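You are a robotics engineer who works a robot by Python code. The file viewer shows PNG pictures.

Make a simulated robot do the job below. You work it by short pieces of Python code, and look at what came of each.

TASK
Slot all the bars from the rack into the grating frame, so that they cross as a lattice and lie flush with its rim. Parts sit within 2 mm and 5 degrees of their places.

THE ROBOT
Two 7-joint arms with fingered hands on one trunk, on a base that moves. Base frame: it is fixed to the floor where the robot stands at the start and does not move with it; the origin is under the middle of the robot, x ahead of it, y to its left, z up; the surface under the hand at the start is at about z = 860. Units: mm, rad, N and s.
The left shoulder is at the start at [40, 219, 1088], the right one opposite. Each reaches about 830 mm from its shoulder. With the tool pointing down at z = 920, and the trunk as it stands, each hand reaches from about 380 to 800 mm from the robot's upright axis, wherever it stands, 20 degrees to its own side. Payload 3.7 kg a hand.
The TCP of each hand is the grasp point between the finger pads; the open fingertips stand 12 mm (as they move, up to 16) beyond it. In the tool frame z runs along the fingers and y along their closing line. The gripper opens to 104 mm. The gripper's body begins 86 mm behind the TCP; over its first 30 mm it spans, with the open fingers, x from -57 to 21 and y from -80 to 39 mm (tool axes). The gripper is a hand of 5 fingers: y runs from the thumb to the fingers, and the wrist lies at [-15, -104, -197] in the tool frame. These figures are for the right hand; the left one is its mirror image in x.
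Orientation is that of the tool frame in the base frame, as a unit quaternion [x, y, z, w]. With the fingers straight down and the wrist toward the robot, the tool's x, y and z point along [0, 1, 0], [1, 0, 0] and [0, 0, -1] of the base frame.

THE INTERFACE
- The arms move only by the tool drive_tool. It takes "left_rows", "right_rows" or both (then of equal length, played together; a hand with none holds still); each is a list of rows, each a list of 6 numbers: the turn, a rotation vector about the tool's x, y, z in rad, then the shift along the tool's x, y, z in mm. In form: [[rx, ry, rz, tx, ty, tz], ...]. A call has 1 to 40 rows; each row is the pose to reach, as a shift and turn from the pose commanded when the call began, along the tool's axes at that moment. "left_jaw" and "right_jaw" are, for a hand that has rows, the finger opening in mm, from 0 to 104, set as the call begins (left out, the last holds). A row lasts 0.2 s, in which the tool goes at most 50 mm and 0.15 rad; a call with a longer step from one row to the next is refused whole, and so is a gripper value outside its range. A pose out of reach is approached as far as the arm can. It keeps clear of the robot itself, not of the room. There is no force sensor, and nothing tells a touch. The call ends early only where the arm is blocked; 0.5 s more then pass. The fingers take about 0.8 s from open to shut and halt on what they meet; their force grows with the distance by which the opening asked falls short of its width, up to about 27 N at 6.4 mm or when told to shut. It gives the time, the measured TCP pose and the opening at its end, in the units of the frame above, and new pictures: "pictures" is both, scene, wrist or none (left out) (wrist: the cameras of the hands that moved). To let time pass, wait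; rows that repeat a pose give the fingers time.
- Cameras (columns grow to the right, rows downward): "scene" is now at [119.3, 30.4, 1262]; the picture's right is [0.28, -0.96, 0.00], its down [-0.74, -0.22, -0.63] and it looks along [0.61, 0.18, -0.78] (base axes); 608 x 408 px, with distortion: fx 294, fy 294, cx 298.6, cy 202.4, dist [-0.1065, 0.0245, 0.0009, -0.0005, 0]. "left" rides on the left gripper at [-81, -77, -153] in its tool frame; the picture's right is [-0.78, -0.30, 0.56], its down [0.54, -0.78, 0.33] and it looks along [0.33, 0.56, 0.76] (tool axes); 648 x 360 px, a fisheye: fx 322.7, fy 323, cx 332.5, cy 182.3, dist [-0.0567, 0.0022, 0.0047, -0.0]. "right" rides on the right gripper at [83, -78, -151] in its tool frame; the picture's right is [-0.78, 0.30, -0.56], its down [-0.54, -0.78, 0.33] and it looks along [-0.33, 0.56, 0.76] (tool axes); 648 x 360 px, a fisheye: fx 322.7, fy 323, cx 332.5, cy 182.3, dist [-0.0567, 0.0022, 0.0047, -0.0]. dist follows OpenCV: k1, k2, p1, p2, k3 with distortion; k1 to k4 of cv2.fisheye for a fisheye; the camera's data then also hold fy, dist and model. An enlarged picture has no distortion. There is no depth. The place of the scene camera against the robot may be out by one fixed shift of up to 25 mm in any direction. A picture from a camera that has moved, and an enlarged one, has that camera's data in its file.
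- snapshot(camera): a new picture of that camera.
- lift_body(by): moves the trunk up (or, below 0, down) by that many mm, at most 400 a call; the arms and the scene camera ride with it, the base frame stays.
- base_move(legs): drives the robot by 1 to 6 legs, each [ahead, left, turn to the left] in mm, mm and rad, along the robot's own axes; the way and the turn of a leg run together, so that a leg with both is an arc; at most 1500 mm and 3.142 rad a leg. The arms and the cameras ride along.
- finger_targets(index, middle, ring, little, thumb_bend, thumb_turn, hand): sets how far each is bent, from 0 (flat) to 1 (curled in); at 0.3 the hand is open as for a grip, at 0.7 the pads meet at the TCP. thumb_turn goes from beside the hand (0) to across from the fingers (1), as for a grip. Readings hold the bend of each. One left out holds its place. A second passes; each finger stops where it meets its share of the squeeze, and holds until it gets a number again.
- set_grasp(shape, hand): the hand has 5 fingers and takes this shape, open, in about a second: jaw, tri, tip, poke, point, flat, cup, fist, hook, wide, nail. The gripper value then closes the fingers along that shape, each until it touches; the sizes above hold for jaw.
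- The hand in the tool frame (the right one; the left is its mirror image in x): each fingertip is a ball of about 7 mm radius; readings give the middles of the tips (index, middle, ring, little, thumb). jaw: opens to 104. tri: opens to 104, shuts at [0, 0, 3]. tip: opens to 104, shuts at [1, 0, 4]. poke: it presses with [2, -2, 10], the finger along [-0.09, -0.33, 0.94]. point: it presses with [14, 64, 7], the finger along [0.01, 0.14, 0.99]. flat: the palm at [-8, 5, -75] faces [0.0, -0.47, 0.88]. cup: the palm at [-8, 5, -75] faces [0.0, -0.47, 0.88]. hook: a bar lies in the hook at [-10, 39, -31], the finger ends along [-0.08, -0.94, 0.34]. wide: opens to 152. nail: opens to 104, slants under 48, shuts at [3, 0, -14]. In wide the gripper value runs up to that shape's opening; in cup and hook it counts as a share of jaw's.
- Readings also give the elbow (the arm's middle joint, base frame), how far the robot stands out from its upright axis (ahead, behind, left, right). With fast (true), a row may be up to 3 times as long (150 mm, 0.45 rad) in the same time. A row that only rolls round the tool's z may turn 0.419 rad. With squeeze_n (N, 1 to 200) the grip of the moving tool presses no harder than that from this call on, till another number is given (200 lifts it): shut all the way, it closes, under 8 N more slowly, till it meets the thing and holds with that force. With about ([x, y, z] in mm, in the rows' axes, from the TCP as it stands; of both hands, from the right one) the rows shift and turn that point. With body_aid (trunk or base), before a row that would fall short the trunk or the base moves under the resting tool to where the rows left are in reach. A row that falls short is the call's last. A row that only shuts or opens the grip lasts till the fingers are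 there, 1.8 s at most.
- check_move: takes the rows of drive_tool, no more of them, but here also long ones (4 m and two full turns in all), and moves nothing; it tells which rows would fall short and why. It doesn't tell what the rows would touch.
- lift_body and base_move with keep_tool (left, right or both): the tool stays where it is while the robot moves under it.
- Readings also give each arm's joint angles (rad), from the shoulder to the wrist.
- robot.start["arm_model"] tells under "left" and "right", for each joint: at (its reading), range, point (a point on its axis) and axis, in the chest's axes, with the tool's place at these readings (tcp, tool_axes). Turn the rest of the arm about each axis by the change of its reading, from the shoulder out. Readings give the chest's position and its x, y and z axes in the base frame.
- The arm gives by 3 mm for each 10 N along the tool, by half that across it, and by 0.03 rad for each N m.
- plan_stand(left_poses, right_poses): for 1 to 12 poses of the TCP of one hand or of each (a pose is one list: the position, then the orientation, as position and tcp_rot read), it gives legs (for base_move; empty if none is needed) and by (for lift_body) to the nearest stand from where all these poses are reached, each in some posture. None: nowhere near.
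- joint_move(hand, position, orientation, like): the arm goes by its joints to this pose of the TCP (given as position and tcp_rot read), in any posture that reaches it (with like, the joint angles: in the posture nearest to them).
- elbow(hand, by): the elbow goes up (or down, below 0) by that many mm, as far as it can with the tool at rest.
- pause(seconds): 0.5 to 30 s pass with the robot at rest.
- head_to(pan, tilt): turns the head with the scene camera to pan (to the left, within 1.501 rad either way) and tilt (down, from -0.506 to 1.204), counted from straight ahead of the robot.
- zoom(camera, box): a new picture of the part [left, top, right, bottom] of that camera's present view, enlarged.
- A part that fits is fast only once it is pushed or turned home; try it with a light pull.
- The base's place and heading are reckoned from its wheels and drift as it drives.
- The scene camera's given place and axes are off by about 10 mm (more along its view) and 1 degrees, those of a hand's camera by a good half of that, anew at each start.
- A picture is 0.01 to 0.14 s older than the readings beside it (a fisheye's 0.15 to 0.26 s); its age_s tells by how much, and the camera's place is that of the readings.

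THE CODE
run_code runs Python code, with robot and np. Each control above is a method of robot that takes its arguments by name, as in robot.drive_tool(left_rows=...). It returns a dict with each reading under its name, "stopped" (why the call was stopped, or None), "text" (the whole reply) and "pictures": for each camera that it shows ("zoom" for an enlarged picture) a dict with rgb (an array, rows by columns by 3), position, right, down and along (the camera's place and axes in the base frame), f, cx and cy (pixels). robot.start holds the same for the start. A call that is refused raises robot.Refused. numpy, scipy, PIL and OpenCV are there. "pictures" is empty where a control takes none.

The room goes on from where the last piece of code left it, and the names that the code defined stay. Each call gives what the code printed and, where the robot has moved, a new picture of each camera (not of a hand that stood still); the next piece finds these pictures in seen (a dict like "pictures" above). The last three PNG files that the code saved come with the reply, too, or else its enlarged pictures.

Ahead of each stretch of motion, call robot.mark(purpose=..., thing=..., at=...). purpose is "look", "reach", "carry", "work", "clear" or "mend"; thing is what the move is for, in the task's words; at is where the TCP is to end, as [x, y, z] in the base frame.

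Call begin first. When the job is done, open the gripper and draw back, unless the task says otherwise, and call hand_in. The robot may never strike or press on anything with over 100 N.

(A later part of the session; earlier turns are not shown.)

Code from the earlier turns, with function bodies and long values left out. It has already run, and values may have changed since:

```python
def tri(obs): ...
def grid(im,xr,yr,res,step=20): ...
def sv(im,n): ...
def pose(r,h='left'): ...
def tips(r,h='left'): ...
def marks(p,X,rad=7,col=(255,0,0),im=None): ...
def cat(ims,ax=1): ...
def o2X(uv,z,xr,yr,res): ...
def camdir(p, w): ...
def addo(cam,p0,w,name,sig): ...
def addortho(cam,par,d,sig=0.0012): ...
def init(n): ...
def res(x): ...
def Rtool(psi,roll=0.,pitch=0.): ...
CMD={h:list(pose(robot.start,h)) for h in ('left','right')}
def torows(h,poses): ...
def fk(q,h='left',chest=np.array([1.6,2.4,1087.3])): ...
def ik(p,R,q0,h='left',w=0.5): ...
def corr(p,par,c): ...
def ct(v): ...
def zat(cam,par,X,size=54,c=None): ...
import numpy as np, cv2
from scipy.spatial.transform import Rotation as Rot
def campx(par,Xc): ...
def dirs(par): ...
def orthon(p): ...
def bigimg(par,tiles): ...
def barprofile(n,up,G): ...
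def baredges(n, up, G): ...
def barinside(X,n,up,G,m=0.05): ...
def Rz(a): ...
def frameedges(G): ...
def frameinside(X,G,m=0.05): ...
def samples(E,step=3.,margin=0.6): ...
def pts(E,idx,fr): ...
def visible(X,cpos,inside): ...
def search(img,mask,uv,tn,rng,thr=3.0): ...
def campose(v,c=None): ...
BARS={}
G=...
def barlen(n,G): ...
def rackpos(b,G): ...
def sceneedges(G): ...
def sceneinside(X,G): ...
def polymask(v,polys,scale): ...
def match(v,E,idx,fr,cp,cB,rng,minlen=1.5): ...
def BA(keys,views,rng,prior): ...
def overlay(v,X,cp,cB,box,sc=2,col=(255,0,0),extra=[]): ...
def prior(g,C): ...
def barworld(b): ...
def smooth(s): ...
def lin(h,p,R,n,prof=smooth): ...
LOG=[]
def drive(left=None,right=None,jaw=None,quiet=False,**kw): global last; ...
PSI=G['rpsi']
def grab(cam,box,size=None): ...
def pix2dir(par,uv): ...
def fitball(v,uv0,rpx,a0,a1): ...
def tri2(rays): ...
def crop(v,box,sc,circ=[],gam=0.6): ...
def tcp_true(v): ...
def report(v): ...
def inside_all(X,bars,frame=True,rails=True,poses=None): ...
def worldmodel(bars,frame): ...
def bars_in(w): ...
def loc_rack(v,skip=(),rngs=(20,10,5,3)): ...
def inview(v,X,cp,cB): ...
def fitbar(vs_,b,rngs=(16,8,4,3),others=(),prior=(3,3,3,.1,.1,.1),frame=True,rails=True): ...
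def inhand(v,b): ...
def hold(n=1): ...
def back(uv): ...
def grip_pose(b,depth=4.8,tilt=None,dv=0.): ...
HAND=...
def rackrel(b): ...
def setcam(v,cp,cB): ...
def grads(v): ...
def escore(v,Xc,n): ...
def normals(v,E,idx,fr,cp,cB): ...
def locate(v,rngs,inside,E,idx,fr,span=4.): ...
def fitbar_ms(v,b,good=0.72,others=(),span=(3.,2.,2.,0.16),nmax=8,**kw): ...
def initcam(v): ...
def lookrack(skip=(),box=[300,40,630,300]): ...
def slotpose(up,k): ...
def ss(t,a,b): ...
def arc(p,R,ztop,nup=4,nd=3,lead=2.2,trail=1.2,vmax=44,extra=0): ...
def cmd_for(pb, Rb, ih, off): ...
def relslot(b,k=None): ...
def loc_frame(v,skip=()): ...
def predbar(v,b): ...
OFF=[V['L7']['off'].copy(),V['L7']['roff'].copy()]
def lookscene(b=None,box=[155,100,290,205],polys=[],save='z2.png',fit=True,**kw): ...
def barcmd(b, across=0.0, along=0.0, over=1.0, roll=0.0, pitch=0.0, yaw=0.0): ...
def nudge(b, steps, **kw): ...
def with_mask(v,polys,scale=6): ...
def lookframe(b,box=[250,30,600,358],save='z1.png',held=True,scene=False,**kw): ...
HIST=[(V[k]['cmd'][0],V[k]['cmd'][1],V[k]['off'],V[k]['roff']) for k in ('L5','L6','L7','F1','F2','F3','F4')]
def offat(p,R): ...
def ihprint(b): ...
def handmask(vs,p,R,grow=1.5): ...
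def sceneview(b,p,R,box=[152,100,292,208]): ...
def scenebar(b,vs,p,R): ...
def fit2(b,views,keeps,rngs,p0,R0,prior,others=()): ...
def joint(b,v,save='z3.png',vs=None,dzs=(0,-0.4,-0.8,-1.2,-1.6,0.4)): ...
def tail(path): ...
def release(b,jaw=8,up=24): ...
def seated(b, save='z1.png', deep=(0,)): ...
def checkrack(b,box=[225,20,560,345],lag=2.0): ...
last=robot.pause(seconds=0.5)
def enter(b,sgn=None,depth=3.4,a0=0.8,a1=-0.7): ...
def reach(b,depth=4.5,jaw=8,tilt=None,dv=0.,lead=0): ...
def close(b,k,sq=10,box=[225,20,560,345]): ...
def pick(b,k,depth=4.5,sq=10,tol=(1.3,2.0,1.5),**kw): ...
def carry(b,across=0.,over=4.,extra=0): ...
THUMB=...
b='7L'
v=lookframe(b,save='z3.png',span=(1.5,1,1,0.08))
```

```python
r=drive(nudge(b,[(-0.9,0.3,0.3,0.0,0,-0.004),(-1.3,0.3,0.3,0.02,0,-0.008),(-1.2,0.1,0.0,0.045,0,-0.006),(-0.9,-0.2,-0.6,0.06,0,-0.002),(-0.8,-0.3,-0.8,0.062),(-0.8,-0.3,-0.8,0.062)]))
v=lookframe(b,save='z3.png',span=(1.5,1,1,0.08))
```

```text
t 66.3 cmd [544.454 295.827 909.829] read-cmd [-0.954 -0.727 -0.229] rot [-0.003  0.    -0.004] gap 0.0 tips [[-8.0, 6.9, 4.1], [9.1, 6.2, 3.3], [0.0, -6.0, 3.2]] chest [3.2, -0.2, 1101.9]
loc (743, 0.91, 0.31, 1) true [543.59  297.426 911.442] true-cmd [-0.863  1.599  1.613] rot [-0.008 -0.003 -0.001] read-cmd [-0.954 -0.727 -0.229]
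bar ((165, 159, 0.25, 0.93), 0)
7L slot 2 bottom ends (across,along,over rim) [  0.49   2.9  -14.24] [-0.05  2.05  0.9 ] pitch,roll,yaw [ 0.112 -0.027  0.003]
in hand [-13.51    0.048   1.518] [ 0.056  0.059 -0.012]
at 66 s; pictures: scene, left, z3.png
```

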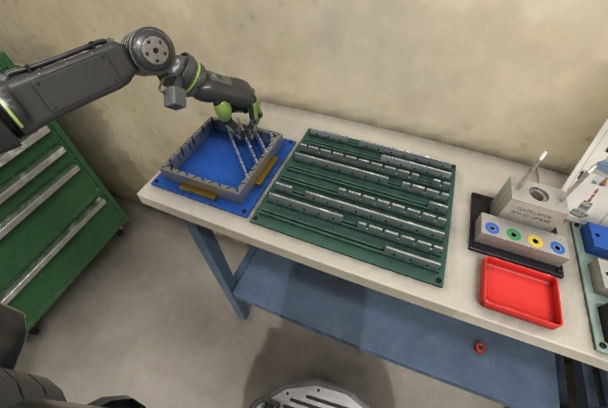

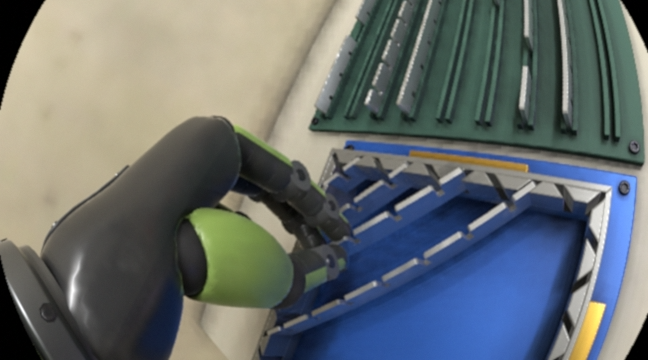

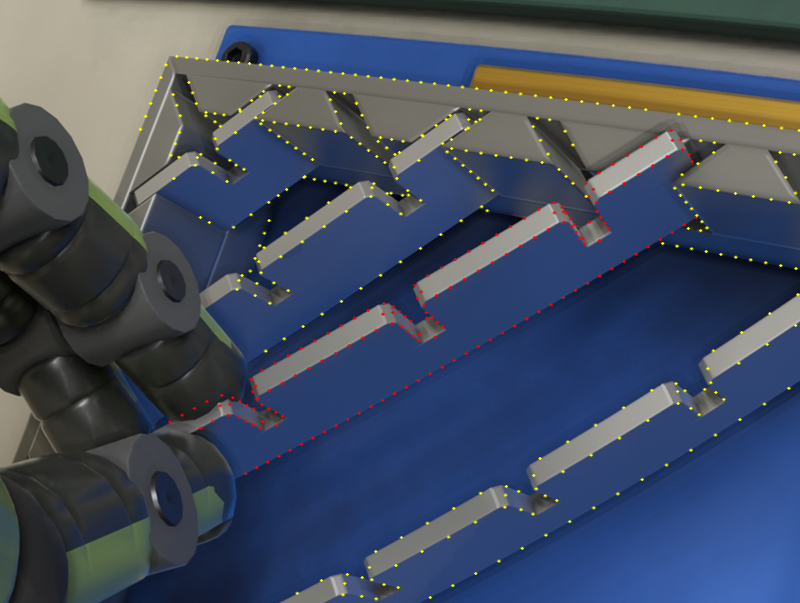

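```python
vs=joint(b,v,dzs=(0,-0.8,-1.6,-2.4))
sp,sB=campose(vs,vs['c']); uv=campx(vs['par'],(tcp_true(v)[0]-sp)@sB).astype(int)
sv(cat([crop(v,[1650,1150,2350,1850],1.2),crop(vs,[uv[0]-110,uv[1]-150,uv[0]+130,uv[1]+200],2.6)]),'z1.png'); print(last['text'])
```

```text
scene loc (1186, 0.94, 0.25, 1) joint [0.85 0.66] lag -2.4 [(0, -2.4, 1.46), (0, -1.6, 1.32), (0, -0.8, 1.24), (0, 0, 1.19)]
in hand [-13.58  -0.05   1.29] pitch,roll,yaw [ 0.066  0.062 -0.006]
7L slot 2 bottom ends (across,along,over rim) [  0.69   3.08 -17.04] [-0.62  2.08 -0.63] pitch,roll,yaw [ 0.121 -0.024  0.008]
t: 66.3
left_position: [543.5, 295.1, 909.6]
left_tcp_rot: [0.941, 0.335, 0.04, 0.029]
left_finger_gap: 0.0
left_shape: tri
left_bend: [0.7, 0.7, 1.0, 1.0, 0.7, 1.0]
left_fingertips: [[-8.0, 6.9, 4.1], [9.1, 6.2, 3.3], [25.1, -4.2, -66.3], [37.4, -6.2, -70.7], [0.0, -6.0, 3.2]]
left_joint angles: [1.573, 1.124, -1.585, 1.56, 1.897, -0.892, -0.586]
left_elbow: [194.4, 498.2, 1103.3]
right_position: [499.2, -332.6, 1128.3]
right_tcp_rot: [0.707, 0.707, -0.001, -0.001]
right_finger_gap: 103.7
right_shape: jaw
right_bend: [0.3, 0.3, 0.3, 0.3, 0.3, 0.97]
right_fingertips: [[5.6, 57.8, 2.2], [-10.9, 59.0, 3.9], [-28.2, 59.2, -0.5], [-43.2, 56.9, -19.0], [-0.5, -58.7, 2.5]]
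right_joint angles: [1.688, 1.021, -0.951, 1.676, -1.824, 1.749, -2.594]
right_elbow: [216.1, -482.2, 1135.2]
left joints allow a turn about the tool's z of: [2.269, -3.491]
trunk travel left (down, up): [-336.0, 135.0]
robot x, y, heading: [-1.7, 1.6, -0.003]
stands out: [598.0, 379.0, 559.0, 556.0]
chest position: [3.2, -0.2, 1101.9]
chest axes: [[1.0, 0.0, -0.0019], [0.0, 1.0, -0.0001], [0.0019, 0.0001, 1.0]]
head pan, tilt: [0.288, 0.887]
at 66 s; pictures: z3.png, z1.png
```

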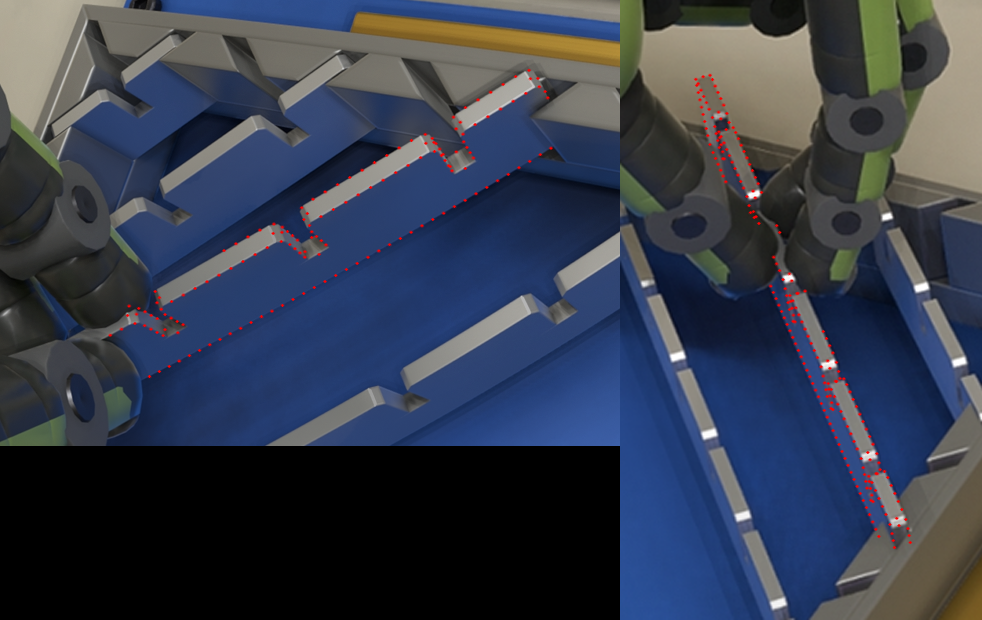

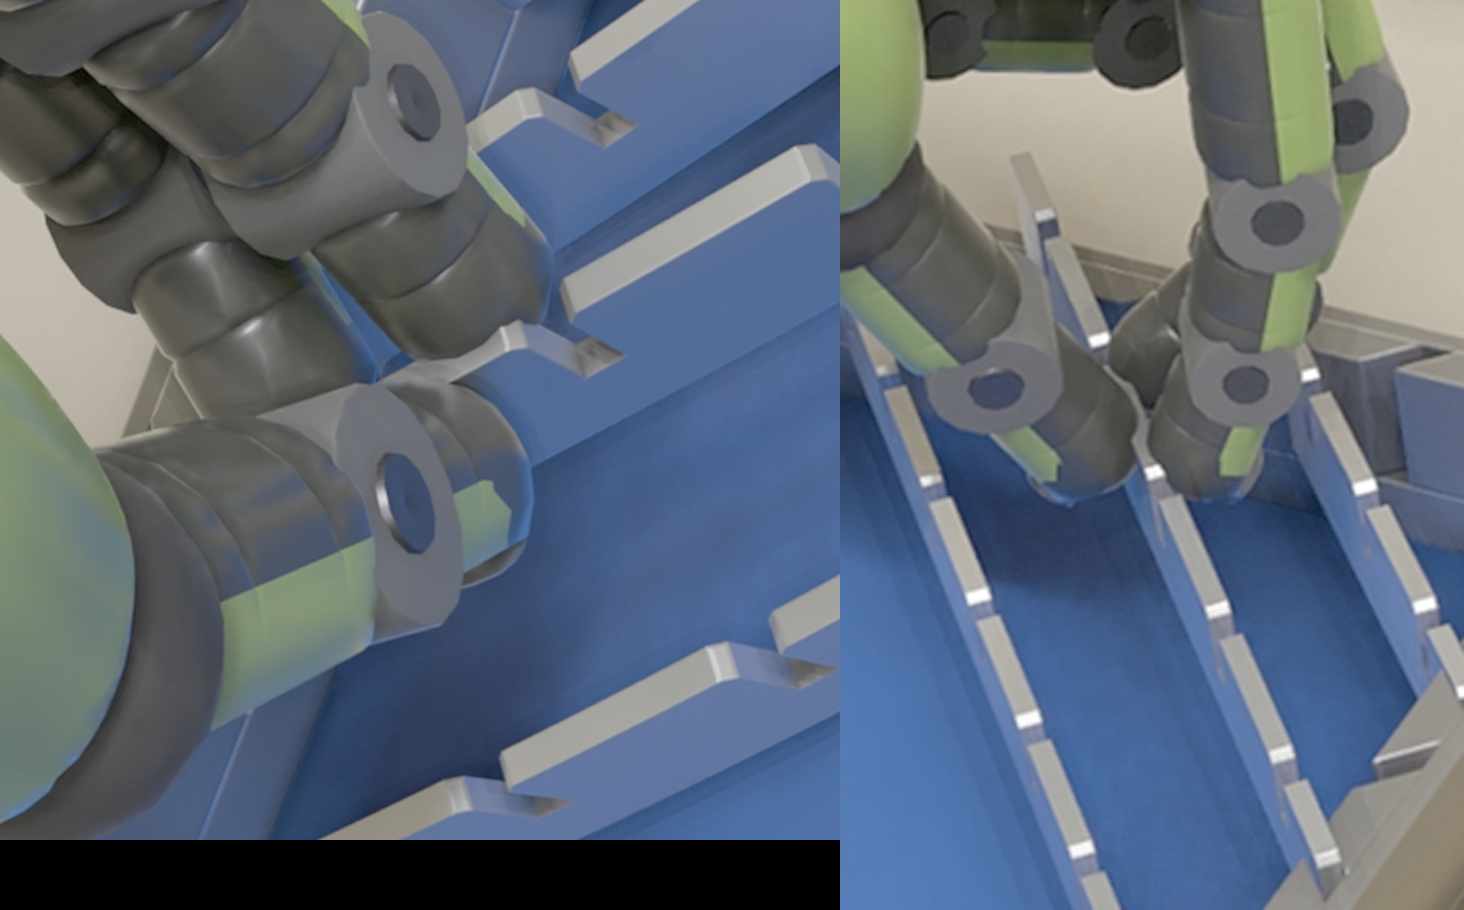

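```python
for p_,R_,r_ in LOG[-9:]: print(r_['t'],r_['left_elbow'],r_['chest position'],r_['trunk travel left (down, up)'],r_['left_joint angles'])
r=drive(nudge(b,[(0.1,-0.7,0.8,-0.02),(0.2,-1.3,1.8,-0.04),(0.3,-1.3,2.3,-0.06),(0.2,-0.8,1.5,-0.07),(0.1,-0.3,0,-0.075),(0.1,-0.2,-0.5,-0.075),(0.1,-0.2,-0.5,-0.075)]))
BARS[b]['ih']=(BARS[b]['ih'][0],BARS[b]['ih'][1]@Rot.from_rotvec([-0.02,0,0]).as_matrix())
v=lookframe(b,save='z3.png',span=(1.5,1,2,0.08))
```

```text
49.3 [225.2, 479.9, 1099.1] [1.9, 0.2, 1102.7] [-340.0, 131.0] [1.543, 1.016, -1.566, 1.475, 1.913, -0.932, -0.442]
51.2 [220.3, 477.6, 1098.8] [1.2, -0.6, 1102.8] [-340.0, 131.0] [1.538, 1.03, -1.562, 1.487, 1.913, -0.929, -0.447]
54.8 [304.6, 395.5, 1120.4] [2.1, -0.7, 1098.6] [-340.0, 131.0] [1.662, 0.644, -1.772, 1.677, 0.97, -1.03, 1.145]
55.6 [304.6, 395.4, 1119.4] [2.1, -0.6, 1098.6] [-336.0, 135.0] [1.665, 0.648, -1.77, 1.677, 0.976, -1.03, 1.14]
56.5 [304.6, 395.4, 1119.4] [2.1, -0.7, 1098.6] [-336.0, 135.0] [1.665, 0.648, -1.77, 1.677, 0.976, -1.03, 1.138]
60.5 [207.1, 489.7, 1104.6] [1.2, -0.1, 1102.3] [-336.0, 135.0] [1.578, 1.082, -1.538, 1.491, 1.93, -0.998, -0.592]
62.6 [207.0, 489.4, 1098.2] [1.1, 0.1, 1102.3] [-336.0, 135.0] [1.546, 1.091, -1.527, 1.484, 1.962, -0.977, -0.6]
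63.8 [203.1, 494.1, 1097.8] [1.1, -0.0, 1102.3] [-336.0, 135.0] [1.534, 1.1, -1.527, 1.496, 1.95, -0.953, -0.609]
66.3 [194.4, 498.2, 1103.3] [3.2, -0.2, 1101.9] [-336.0, 135.0] [1.573, 1.124, -1.585, 1.56, 1.897, -0.892, -0.586]
t 67.8 cmd [544.36  295.624 909.329] read-cmd [-0.86  -0.624 -0.029] rot [0.002 0.003 0.003] gap 0.0 tips [[-8.0, 6.9, 4.1], [9.9, 7.0, 3.6], [0.0, -6.0, 3.2]] chest [3.2, -0.2, 1101.8]
loc (733, 0.92, 0.33, 1) true [543.255 297.478 909.411] true-cmd [-1.106  1.854  0.081] rot [-0.003  0.003  0.006] read-cmd [-0.86  -0.624 -0.029]
bar ((167, 162, 0.29, 0.93), 0)
7L slot 2 bottom ends (across,along,over rim) [ 0.16  0.56 -8.77] [-0.28  0.54 -6.68] pitch,roll,yaw [ 0.015 -0.019  0.003]
in hand [-13.171   0.116   1.438] [ 0.035  0.06  -0.018]
at 68 s; pictures: scene, left, z3.png
```

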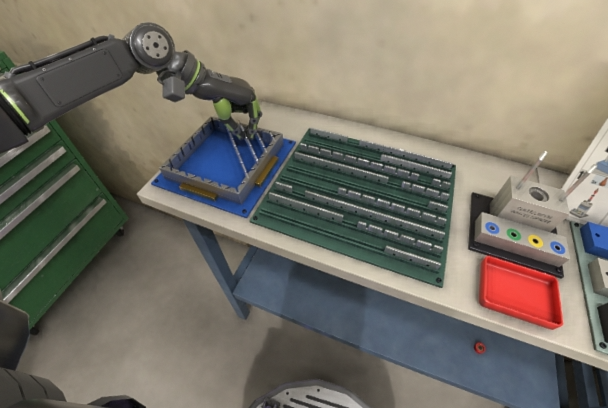

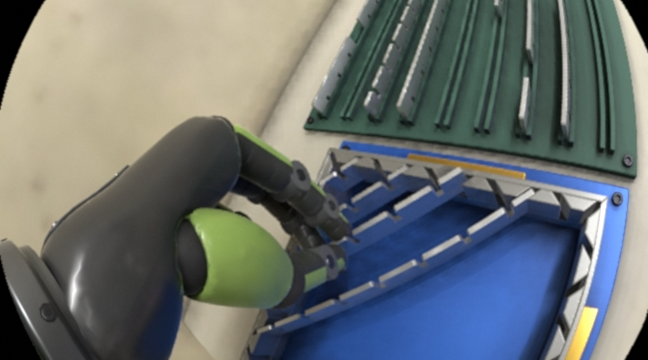

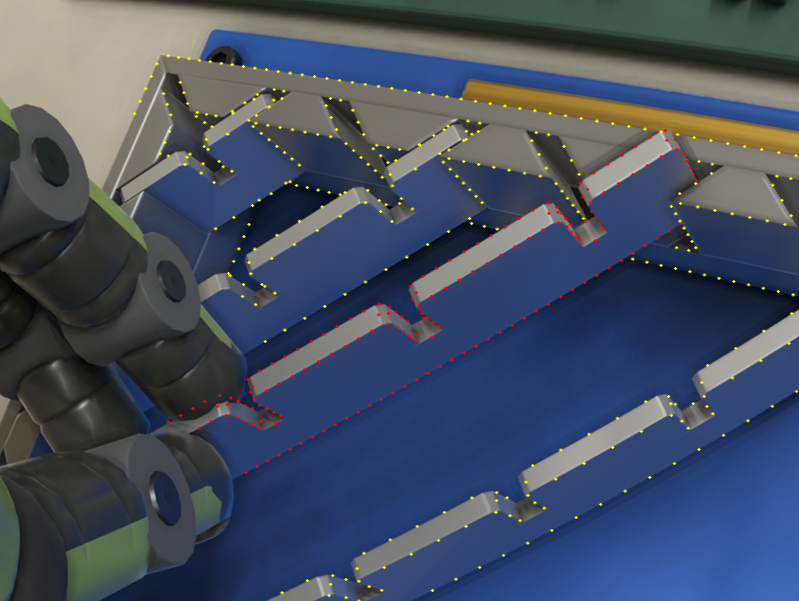

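```python
robot.mark(purpose='carry',thing='top-notched bar down into its slot',at=list(map(float,CMD['left'][0]-[0,0,8])))
r=drive(nudge(b,[(0,-0.2,-2.5,-0.004),(0,-0.4,-6,-0.01),(0,-0.4,-8,-0.012)]))
release(b,jaw=7,up=22); v,vs=seated(b,deep=(0,2,4))
```

```text
t 68.9 cmd [544.048 295.373 901.329] read-cmd [1.052 0.027 1.071] rot [ 0.001 -0.     0.006] gap 0.0 tips [[-8.0, 6.9, 4.1], [9.9, 7.0, 3.6], [0.0, -6.0, 3.2]] chest [3.2, -0.2, 1101.8]
t 70.6 cmd [544.048 295.373 923.329] read-cmd [ 0.652 -0.473  1.271] rot [ 0.001 -0.     0.006] gap 6.0 tips [[-7.9, 10.0, 3.2], [8.9, 9.5, 4.0], [1.5, -11.0, 3.4]] chest [3.1, -0.2, 1101.8]
loc (779, 0.89, 0.29, 1) scene loc (1285, 0.92, 0.27, 1) fit [0.91 0.8 ] [169, 190] [(0, 1.7), (2, 1.7), (4, 1.68)]
7L slot 2 bottom ends (across,along,over rim) [  0.     0.61 -19.86] [ -0.12   0.61 -19.81] pitch,roll,yaw [ 0.    -0.002  0.001]
at 71 s; pictures: scene, left, z1.png
```

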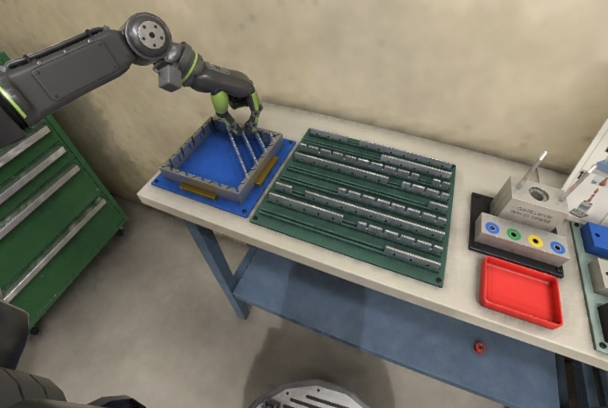

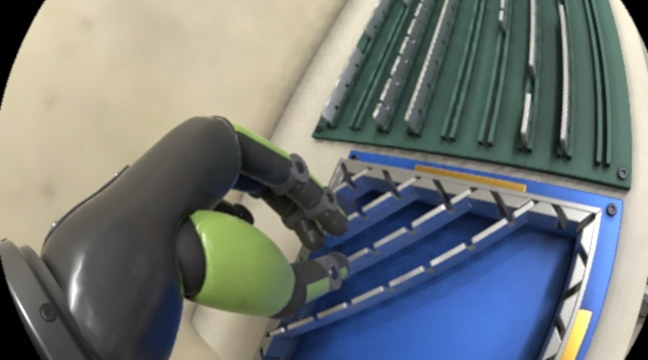

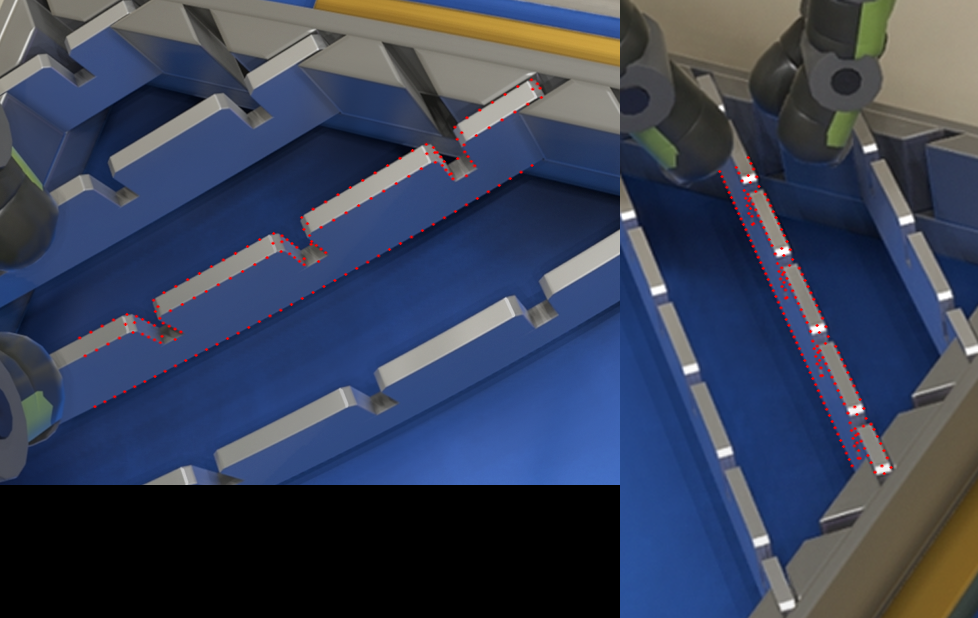

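```python
def pick(b,k,depth=4.5,sq=10,tol=(1.3,1.6,3.2),**kw):
    v=reach(b,depth=depth,**kw); e=v['err']-[0.6,0,0]
    assert v['q']>0.6,'not located'
    if np.any(np.abs(e)>tol):
        if abs(e[2])<tol[2]: e[2]=0
        print('correcting',e); drive(lin('left',CMD['left'][0]-Rz(PSI)@e,CMD['left'][1],2))
    v=close(b,k,sq); B=BARS[b]; B['dv']=kw.get('dv',0.)
    assert B['q']>0.5 and abs(B['ih'][0][2]+1)<3.5,'check grip'
    return v
def carry(b,across=0.,over=4.,sag=0.,along=0.):
    B=BARS[b]; ps,Rs=slotpose(B['up'],B['k']); OFF[:]=offat(ps,Rs@B['ih'][1].T)
    if sag:
        Rr=B['ih'][1]@Rot.from_rotvec([sag,0,0]).as_matrix()@B['ih'][1].T; c=np.array([0,0,3.5]); B['ih']=(c+Rr@(B['ih'][0]-c),Rr@B['ih'][1])
    p,R=barcmd(b,across,along,over)
    path=tail(arc(p,R,p[2]+12,nup=5,nd=3,lead=2.8,trail=0.6)); path+=[path[-1]]*2
    c=robot.check_move(left_rows=torows('left',path))['text']; assert c.startswith('every row'),c
    robot.mark(purpose='carry',thing=('top' if B['up'] else 'bottom')+'-notched bar to its slot in the frame',at=list(map(float,p)))
    r=drive(path); return lookframe(b,save=None)
def endcmd(b,aA,zA,aB,zB,al,sgn):
    L=barlen(BARS[b]['n'],G); k=min(1,L/140)
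    return barcmd(b,sgn*(aA+aB)/2,al,(zA+zB)/2,pitch=k*(zB-zA)/L,yaw=k*sgn*(aA-aB)/L)
def enter(b,sgn=None,depth=4.2):
    B=BARS[b]; sgn=(1 if B['k']>0 else -1) if sgn is None else sgn
    m=offat(*CMD['left']); OFF[0]=0.5*(OFF[0]+m[0]); OFF[1]=0.5*(OFF[1]+m[1])
    pl=[(0.9,1.5,0.9,4.0,0.9),(0.9,-0.7,0.9,2.4,0.9),(0.1,-1.5,0.9,1.8,0.9),(-0.9,-2.1,1.0,1.0,0.5),(-0.8,-2.6,1.1,-0.2,-0.6),(-0.6,-2.9,0.6,-1.3,-1.1),(-0.6,-3.1,-0.4,-2.1,-1.1),(-0.5,-3.4,-1.1,-2.8,-1.0),(-0.3,-depth+0.3,-0.6,-depth+0.5,-0.4),(-0.15,-depth,-0.15,-depth,0),(-0.15,-depth,-0.15,-depth,0)]
    P=[endcmd(b,*q,sgn) for q in pl]; n=2 if Rot.from_matrix(P[0][1]@CMD['left'][1].T).magnitude()>0.035 else 1
    return drive(lin('left',P[0][0],P[0][1],n)+P[1:])
b='6L'; v=pick(b,0,dv=12.7,sq=14)
v=carry(b,across=-0.5,over=6,sag=0.025); vs=joint(b,v,dzs=(0,))
```

```text
t 74.2 cmd [558.487  81.25  884.938] read-cmd [-1.687  0.45  -0.038] rot [-0.002 -0.     0.002] gap 7.2 tips [[-7.9, 10.0, 3.2], [8.9, 10.8, 4.5], [0.5, -11.8, 3.4]] chest [2.4, -2.2, 1107.3]
loc (411, 0.91, 0.24, 1) true [557.165  83.02  884.795] true-cmd [-1.322  1.77  -0.143] rot [-0.003  0.     0.003] read-cmd [-1.687  0.45  -0.038]
grip error (across,along,up) [ 0.03  0.05 -2.26]
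t 75.5 cmd [558.487  81.25  884.938] read-cmd [-0.987  0.35  -0.338] rot [-0.001  0.003  0.002] gap 0.0 tips [[-9.2, 7.1, 3.8], [9.0, 7.3, 4.2], [0.7, -5.3, 2.9]] chest [2.5, -2.2, 1107.2]
loc (306, 0.93, 0.26, 1) true [557.29   83.721 883.669] true-cmd [-1.197  2.471 -1.268] rot [-0.003 -0.     0.003] read-cmd [-0.987  0.35  -0.338]
bar ((213, 201, 0.24, 0.92), 0) bar vs its rack place [0.228 0.266 0.043] [ 0.001 -0.011  0.   ]
in hand [-13.2    0.58  -2.48] pitch,roll,yaw [ 0.003  0.07  -0.003]
t 79.8 cmd [511.655 335.685 920.312] read-cmd [0.345 0.815 0.588] rot [-0.004  0.004  0.001] gap 0.0 tips [[-9.2, 7.1, 3.8], [8.4, 7.1, 3.4], [0.7, -5.3, 2.9]] chest [1.9, 0.6, 1106.3]
loc (856, 0.92, 0.34, 1) true [510.853 338.122 920.257] true-cmd [-0.802  2.436 -0.055] rot [-0.005  0.003  0.002] read-cmd [0.345 0.815 0.588]
bar ((282, 240, 0.41, 0.79), 0)
6L slot 0 bottom ends (across,along,over rim) [-1.71 -0.2   8.37] [ 0.62 -0.24  5.26] pitch,roll,yaw [-0.013 -0.01  -0.01 ]
in hand [-13.653   0.241  -2.141] [ 0.016  0.061 -0.015]
scene loc (1375, 0.91, 0.24, 1) joint [0.6  0.49] lag 0 [(0, 0, 1.09)]
in hand [-13.45   0.68  -1.38] pitch,roll,yaw [ 0.017  0.061 -0.015]
6L slot 0 bottom ends (across,along,over rim) [-1.2   0.02  7.43] [ 1.06 -0.01  4.74] pitch,roll,yaw [-0.011 -0.009 -0.009]
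at 80 s; pictures: scene, left, z2.png, z3.png
```

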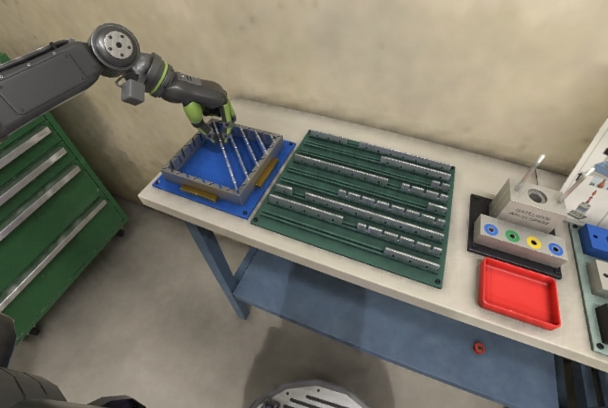

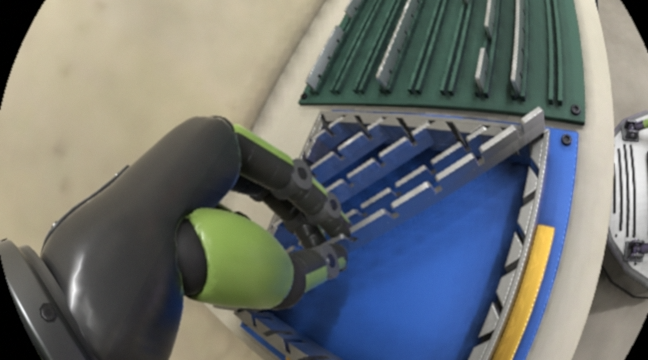

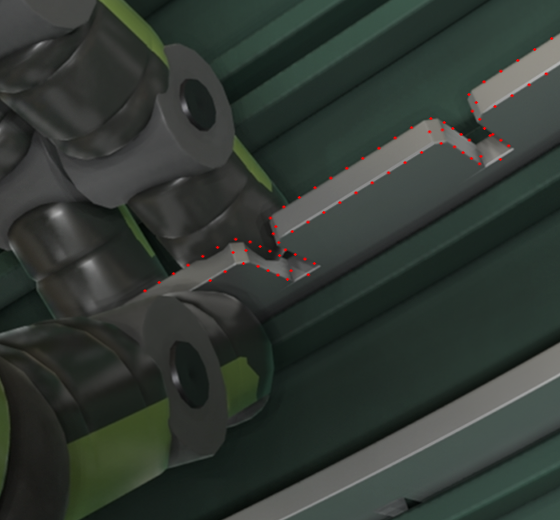

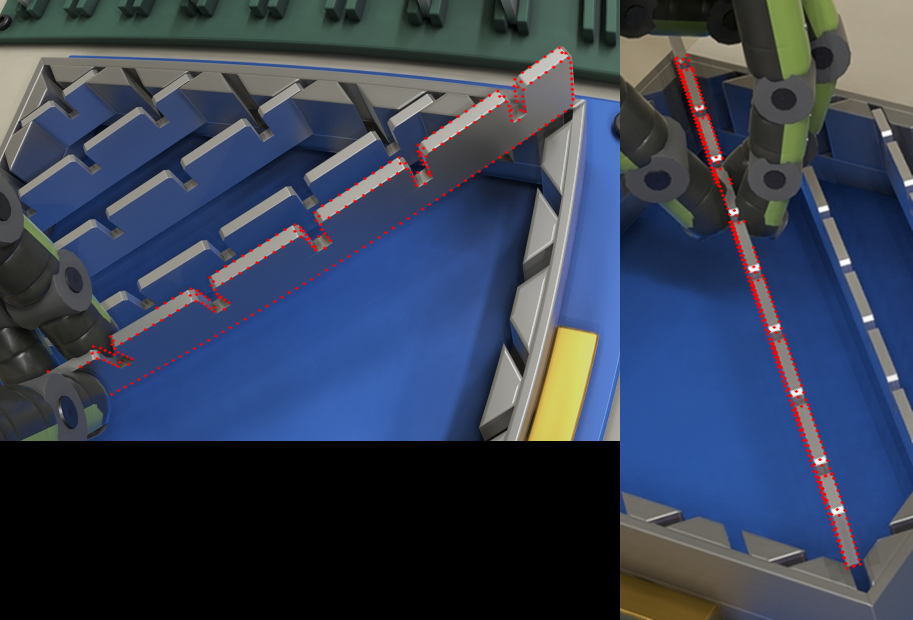

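```python
r=enter(b); v=lookframe(b,save='z3.png',span=(1.5,1,1.5,0.08))
```

```text
t 82.0 cmd [511.786 335.432 910.571] read-cmd [ 1.214  0.068 -0.571] rot [-0.006  0.     0.001] gap 0.0 tips [[-9.6, 6.6, 4.5], [7.4, 6.5, 2.2], [-1.5, -6.5, 2.1]] chest [2.1, 0.8, 1106.3]
loc (862, 0.91, 0.34, 1) true [511.091 337.321 910.379] true-cmd [-0.694  1.889 -0.192] rot [-0.008  0.002  0.003] read-cmd [ 1.214  0.068 -0.571]
bar ((277, 239, 0.32, 0.81), 0)
6L slot 0 bottom ends (across,along,over rim) [-0.03 -0.58 -1.88] [ 0.41 -0.59 -4.38] pitch,roll,yaw [-0.01  -0.005 -0.002]
in hand [-13.73    0.124  -2.207] [ 0.008  0.059 -0.018]
at 82 s; pictures: scene, left, z3.png
```

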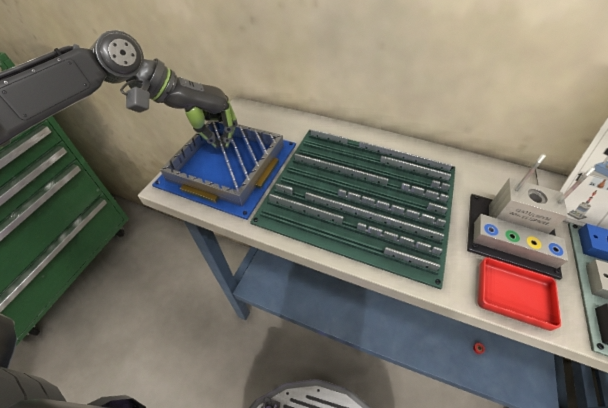

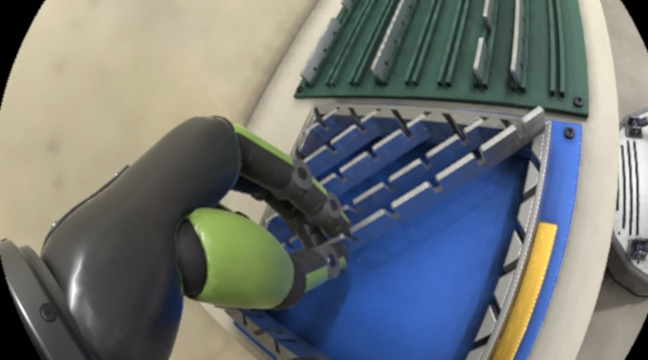

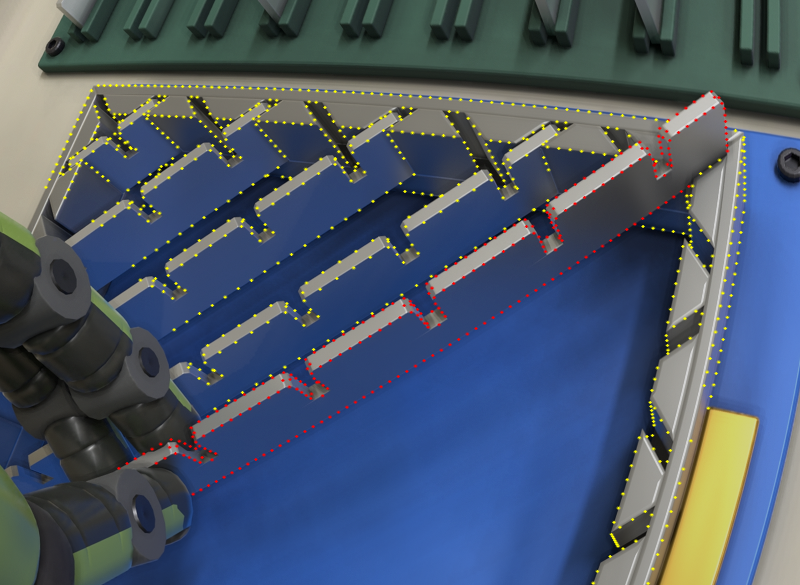

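```python
def sink(b,to=-17.5,look=True):
    e,rv=relslot(b); m=(e[0]+e[1])/2; dz=to-m[2]; n=4 if abs(dz)>8 else 3 if abs(dz)>4 else 2
    da,dl=-np.clip(m[0],-.6,.6),-np.clip(m[1]-rv[0]*G['H']*0.5,-1,1); dp=-0.5*np.clip(rv[0],-0.02,0.02)
    st=[(da*min(1,0.7*(i+1)),dl*min(1,0.8*(i+1)),dz*smooth((i+1)/n),dp*min(1,0.7*(i+1))) for i in range(n)]
    r=drive(nudge(b,st))
    if look: return lookframe(b,save='z3.png',span=(1.5,1,2.,0.08))
v=sink(b,-17)
```

```text
6L slot 0 bottom ends (across,along,over rim) [-0.03 -0.58 -1.88] [ 0.41 -0.59 -4.38] pitch,roll,yaw [-0.01  -0.005 -0.002]
t 83.1 cmd [512.042 335.879 896.705] read-cmd [-0.342 -0.479 -1.005] rot [ 0.002  0.002 -0.002] gap 0.0 tips [[-9.6, 6.6, 4.5], [7.4, 6.5, 2.2], [-1.5, -6.5, 2.1]] chest [2.0, 0.8, 1106.3]
loc (850, 0.84, 0.45, 1) true [511.304 337.475 898.304] true-cmd [-0.737  1.596  1.599] rot [0.001 0.    0.002] read-cmd [-0.342 -0.479 -1.005]
bar ((272, 262, 0.37, 0.92), 0)
6L slot 0 bottom ends (across,along,over rim) [ -0.01  -0.6  -10.81] [  0.23  -0.74 -19.  ] pitch,roll,yaw [-0.034 -0.002 -0.001]
in hand [-13.579   0.137  -2.669] [-0.027  0.057 -0.014]
at 83 s; pictures: scene, left, z3.png
```

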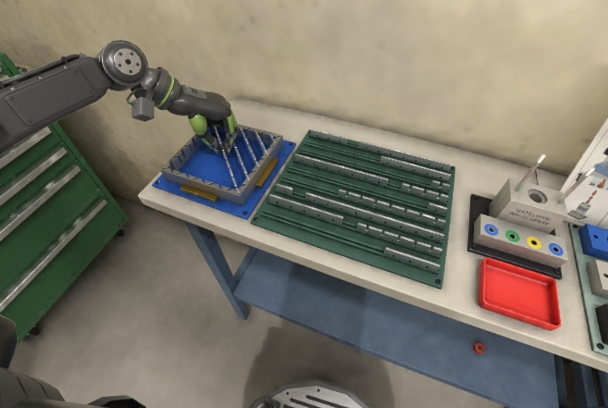

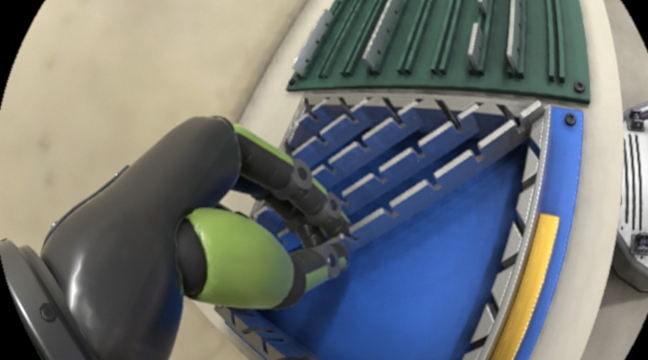

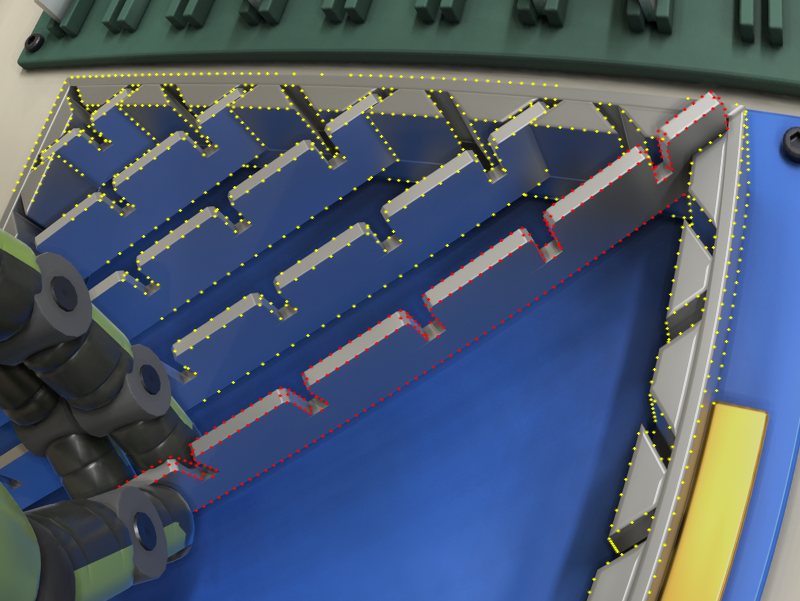

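```python
release(b,jaw=7,up=26); v,vs=seated(b,deep=(0,2,4))
```

```text
t 84.9 cmd [512.042 335.879 922.705] read-cmd [ 0.558 -0.679  0.795] rot [0.002 0.002 0.   ] gap 7.2 tips [[-9.0, 10.7, 3.6], [7.9, 11.2, 3.3], [-0.1, -12.2, 2.7]] chest [1.7, 0.5, 1106.3]
loc (899, 0.91, 0.33, 1) scene loc (1372, 0.91, 0.25, 1) fit [0.89 0.69] [272, 363] [(0, 1.58), (2, 1.56), (4, 0.99)]
6L slot 0 bottom ends (across,along,over rim) [  0.17  -0.3  -20.1 ] [  0.17  -0.3  -19.86] pitch,roll,yaw [ 0.001 -0.002  0.   ]
at 85 s; pictures: scene, left, z1.png
```

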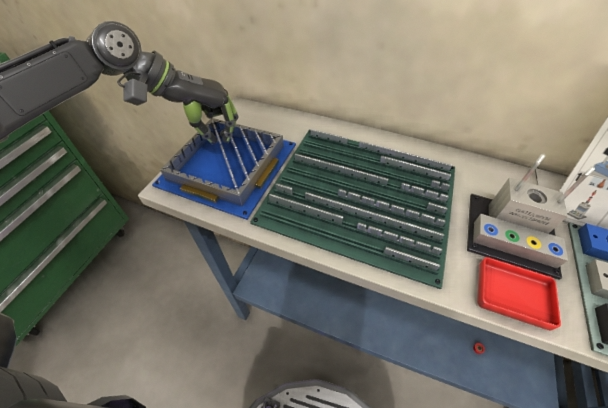

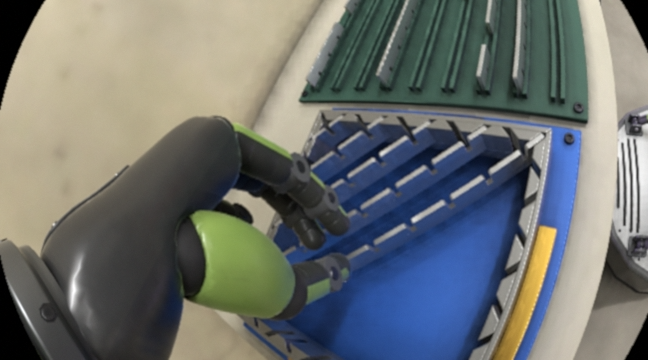

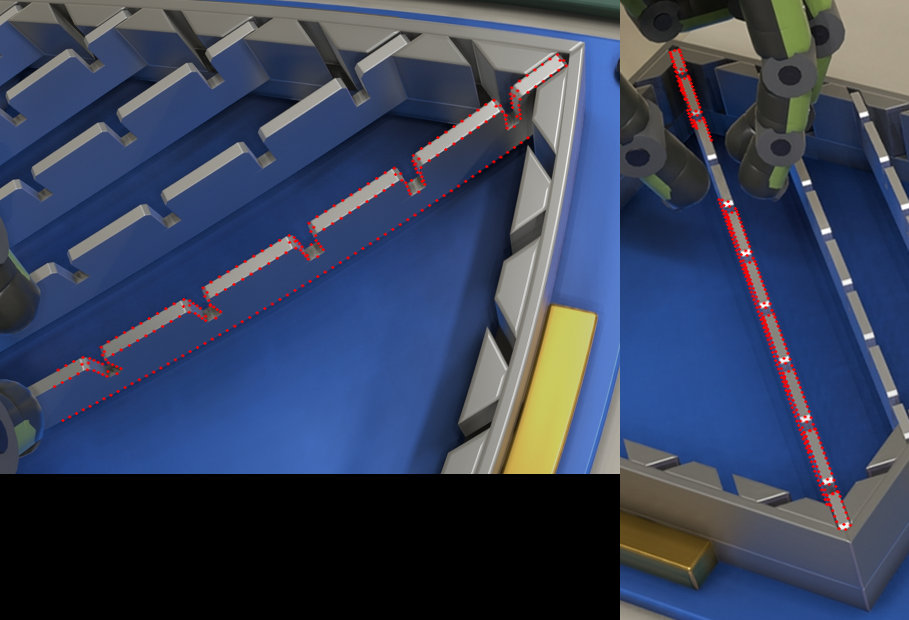

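```python
def sane(b,v):
    e,rv=v['rel']; return v['q']>0.6 and BARS[b]['q']>0.6 and min(e[0][2],e[1][2])>0.5 and max(abs(e[0][0]),abs(e[1][0]))<8
def isin(v,th=-1.6): e,rv=v['rel']; return v['q']>0.6 and max(e[0][2],e[1][2])<th
b='3R'; v=pick(b,-1,dv=12.7,sq=13)
v=carry(b,across=-0.5,over=5,sag=0.014); vs=joint(b,v,dzs=(0,),save='z1.png')
if sane(b,v):
    r=enter(b); v=lookframe(b,save='z3.png',span=(1.5,1,1.5,0.08))
```

```text
t 89.1 cmd [463.046   6.977 885.481] read-cmd [ 0.254 -0.477  0.419] rot [0.004 0.006 0.003] gap 7.2 tips [[-9.0, 10.7, 3.6], [7.9, 11.2, 3.3], [-0.1, -12.2, 2.7]] chest [1.1, -1.5, 1107.2]
loc (554, 0.93, 0.45, 1) true [462.84    8.548 884.938] true-cmd [-0.205  1.571 -0.543] rot [0.002 0.006 0.003] read-cmd [ 0.254 -0.477  0.419]
grip error (across,along,up) [ 1.33 -0.2  -2.12]
t 90.2 cmd [463.046   6.977 885.481] read-cmd [ 0.154 -0.377 -0.081] rot [0.003 0.008 0.003] gap 1.6 tips [[-8.7, 5.7, 3.4], [9.2, 7.2, 3.2], [0.1, -7.6, 2.1]] chest [1.0, -1.4, 1107.2]
loc (476, 0.93, 0.45, 1) true [463.244   9.304 884.432] true-cmd [ 0.198  2.327 -1.049] rot [0.002 0.007 0.003] read-cmd [ 0.154 -0.377 -0.081]
bar ((172, 158, 0.25, 0.88), 0) bar vs its rack place [1.451 0.168 0.005] [0.    0.082 0.   ]
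in hand [-13.12   0.17  -1.77] pitch,roll,yaw [-0.003  0.156 -0.003]
t 94.9 cmd [495.541 355.541 919.889] read-cmd [ 0.759 -0.041 -0.289] rot [-0.004  0.004  0.006] gap 1.1 tips [[-8.0, 6.0, 3.6], [9.2, 7.2, 3.2], [0.1, -7.6, 2.1]] chest [1.7, -0.6, 1108.2]
loc (1062, 0.93, 0.38, 1) true [494.679 358.528 918.633] true-cmd [-0.862  2.987 -1.257] rot [-0.005  0.004  0.006] read-cmd [ 0.759 -0.041 -0.289]
bar ((226, 192, 0.39, 0.8), 0)
3R slot -1 bottom ends (across,along,over rim) [-2.1   0.98  3.06] [0.65 0.95 4.97] pitch,roll,yaw [ 0.01  -0.029 -0.015]
in hand [-13.033  -0.288  -1.249] [ 0.021  0.127 -0.024]
scene loc (1566, 0.89, 0.26, 1) joint [0.59 0.61] lag 0 [(0, 0, 1.2)]
in hand [-12.76   0.31  -0.11] pitch,roll,yaw [ 0.023  0.131 -0.024]
3R slot -1 bottom ends (across,along,over rim) [-1.4   1.27  1.9 ] [1.3  1.24 4.06] pitch,roll,yaw [ 0.011 -0.024 -0.015]
t 97.2 cmd [495.112 354.866 912.299] read-cmd [1.688 0.034 1.001] rot [ 0.005 -0.     0.001] gap 1.0 tips [[-8.0, 6.0, 3.6], [9.2, 7.2, 3.2], [1.6, -6.7, 1.4]] chest [1.8, -0.7, 1108.2]
loc (1045, 0.92, 0.39, 1) true [494.192 356.18  912.189] true-cmd [-0.92   1.314 -0.109] rot [ 0.002 -0.002  0.004] read-cmd [1.688 0.034 1.001]
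bar ((218, 180, 0.36, 0.78), 0)
3R slot -1 bottom ends (across,along,over rim) [-0.15 -0.26 -4.32] [ 0.95 -0.29 -0.86] pitch,roll,yaw [ 0.018 -0.009 -0.006]
in hand [-12.586  -0.534  -1.088] [ 0.032  0.12  -0.031]
at 97 s; pictures: scene, left, z2.png, z1.png, z3.png
```

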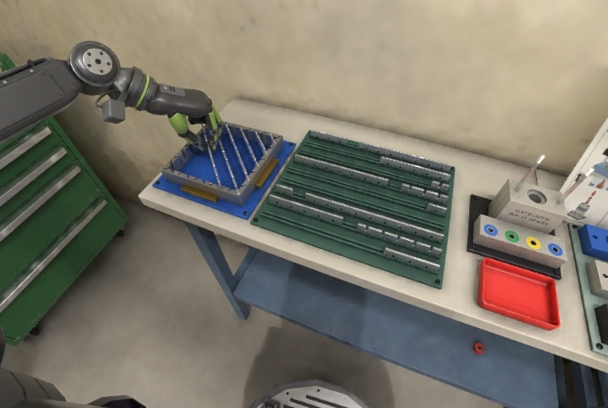

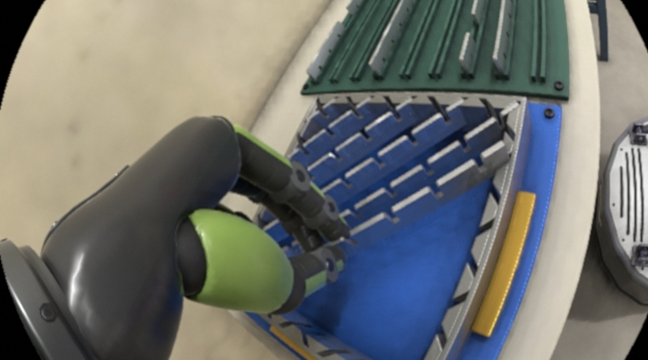

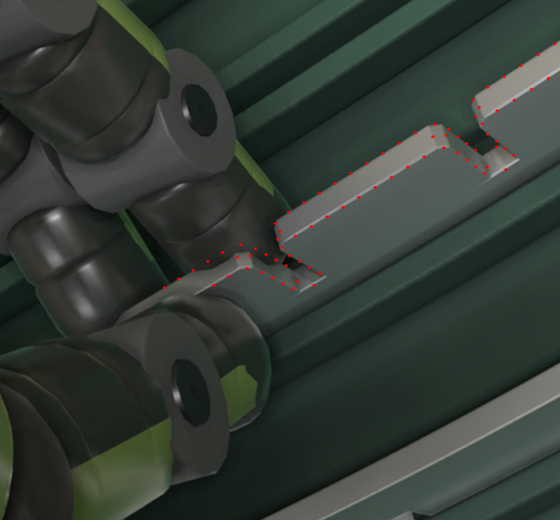

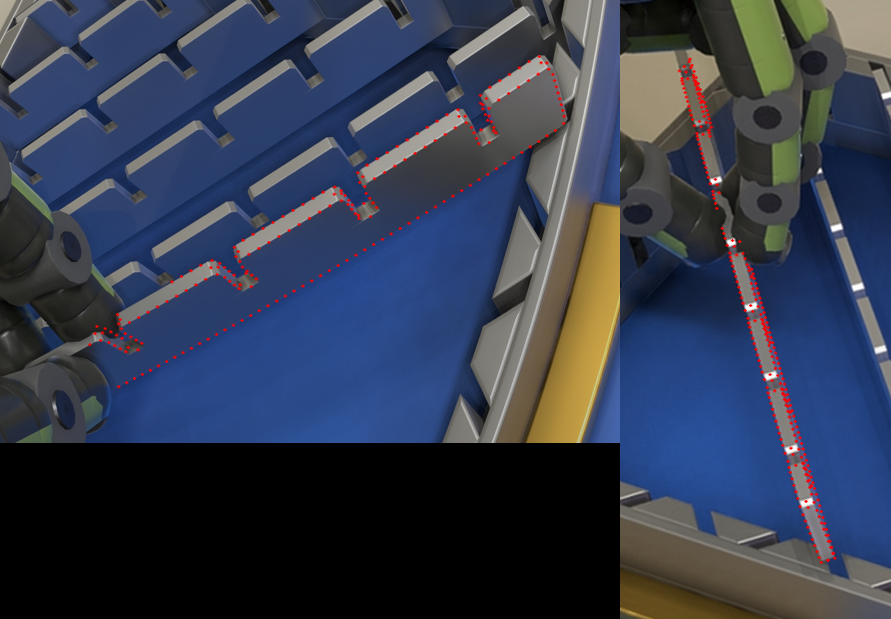

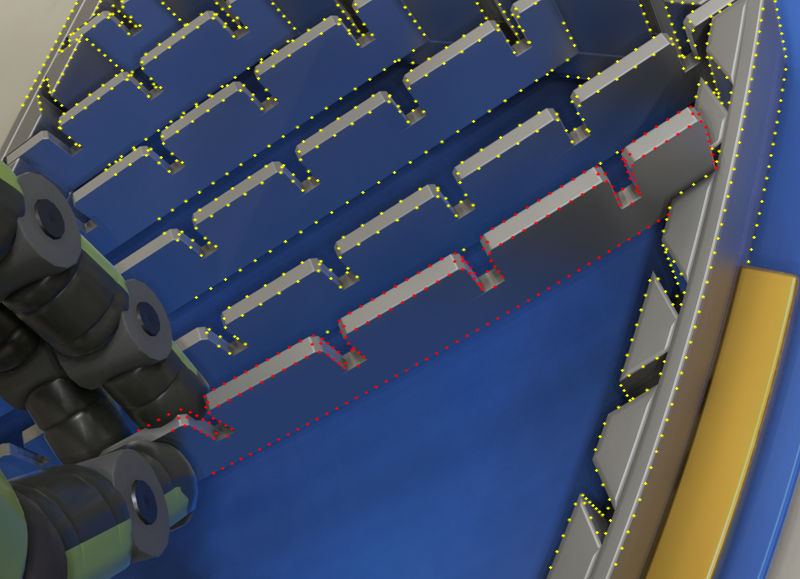

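```python
r=drive(nudge(b,[(-0.3,0,-0.8,-0.005,0,0.003),(-0.8,0,-1.6,-0.01,0,0.008),(-1.0,0,-2.4,-0.014,0,0.010),(-0.6,0.2,-3.0,-0.014,0,0.006),(-0.5,0.2,-3.2,-0.014,0,0.005),(-0.5,0.2,-3.2,-0.014,0,0.005)]))
v=lookframe(b,save='z3.png',span=(1.5,1,1.5,0.08))
if isin(v,-2.5):
    sink(b,-17,look=False); release(b,jaw=7,up=26); v,vs=seated(b,deep=(0,2,4))
```

```text
t 98.7 cmd [494.955 355.381 909.099] read-cmd [-0.155  0.819 -0.299] rot [-0.002  0.003 -0.001] gap 1.9 tips [[-8.6, 6.5, 4.9], [9.1, 6.3, 2.7], [1.6, -6.7, 1.4]] chest [1.9, -0.7, 1108.2]
loc (1058, 0.91, 0.4, 1) true [493.902 357.626 907.912] true-cmd [-1.053  2.245 -1.186] rot [-0.003  0.003 -0.001] read-cmd [-0.155  0.819 -0.299]
bar ((216, 179, 0.39, 0.79), 0)
3R slot -1 bottom ends (across,along,over rim) [ 0.02 -0.23 -5.79] [-0.05 -0.23 -6.82] pitch,roll,yaw [-0.005 -0.063  0.001]
in hand [-12.781  -0.686  -1.363] [ 0.029  0.068 -0.026]
3R slot -1 bottom ends (across,along,over rim) [ 0.02 -0.23 -5.79] [-0.05 -0.23 -6.82] pitch,roll,yaw [-0.005 -0.063  0.001]
t 99.8 cmd [495.101 355.48  898.404] read-cmd [-0.201  0.72  -0.104] rot [-0.004  0.005 -0.001] gap 1.9 tips [[-8.6, 6.5, 4.9], [9.1, 6.3, 2.7], [1.6, -6.7, 1.4]] chest [1.7, -0.6, 1108.2]
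t 101.5 cmd [495.101 355.48  924.404] read-cmd [-0.101 -0.18  -1.104] rot [-0.004  0.005 -0.001] gap 6.4 tips [[-8.9, 9.8, 3.7], [8.8, 9.8, 3.7], [-0.4, -10.3, 3.7]] chest [1.7, -0.7, 1108.2]
loc (1102, 0.92, 0.36, 1) scene loc (1566, 0.89, 0.25, 1) fit [0.87 0.87] [217, 269] [(0, 1.74), (2, 1.73), (4, 1.06)]
3R slot -1 bottom ends (across,along,over rim) [  0.38   0.05 -20.06] [  0.23   0.05 -19.66] pitch,roll,yaw [0.002 0.002 0.001]
at 102 s; pictures: scene, left, z3.png, z1.png
```

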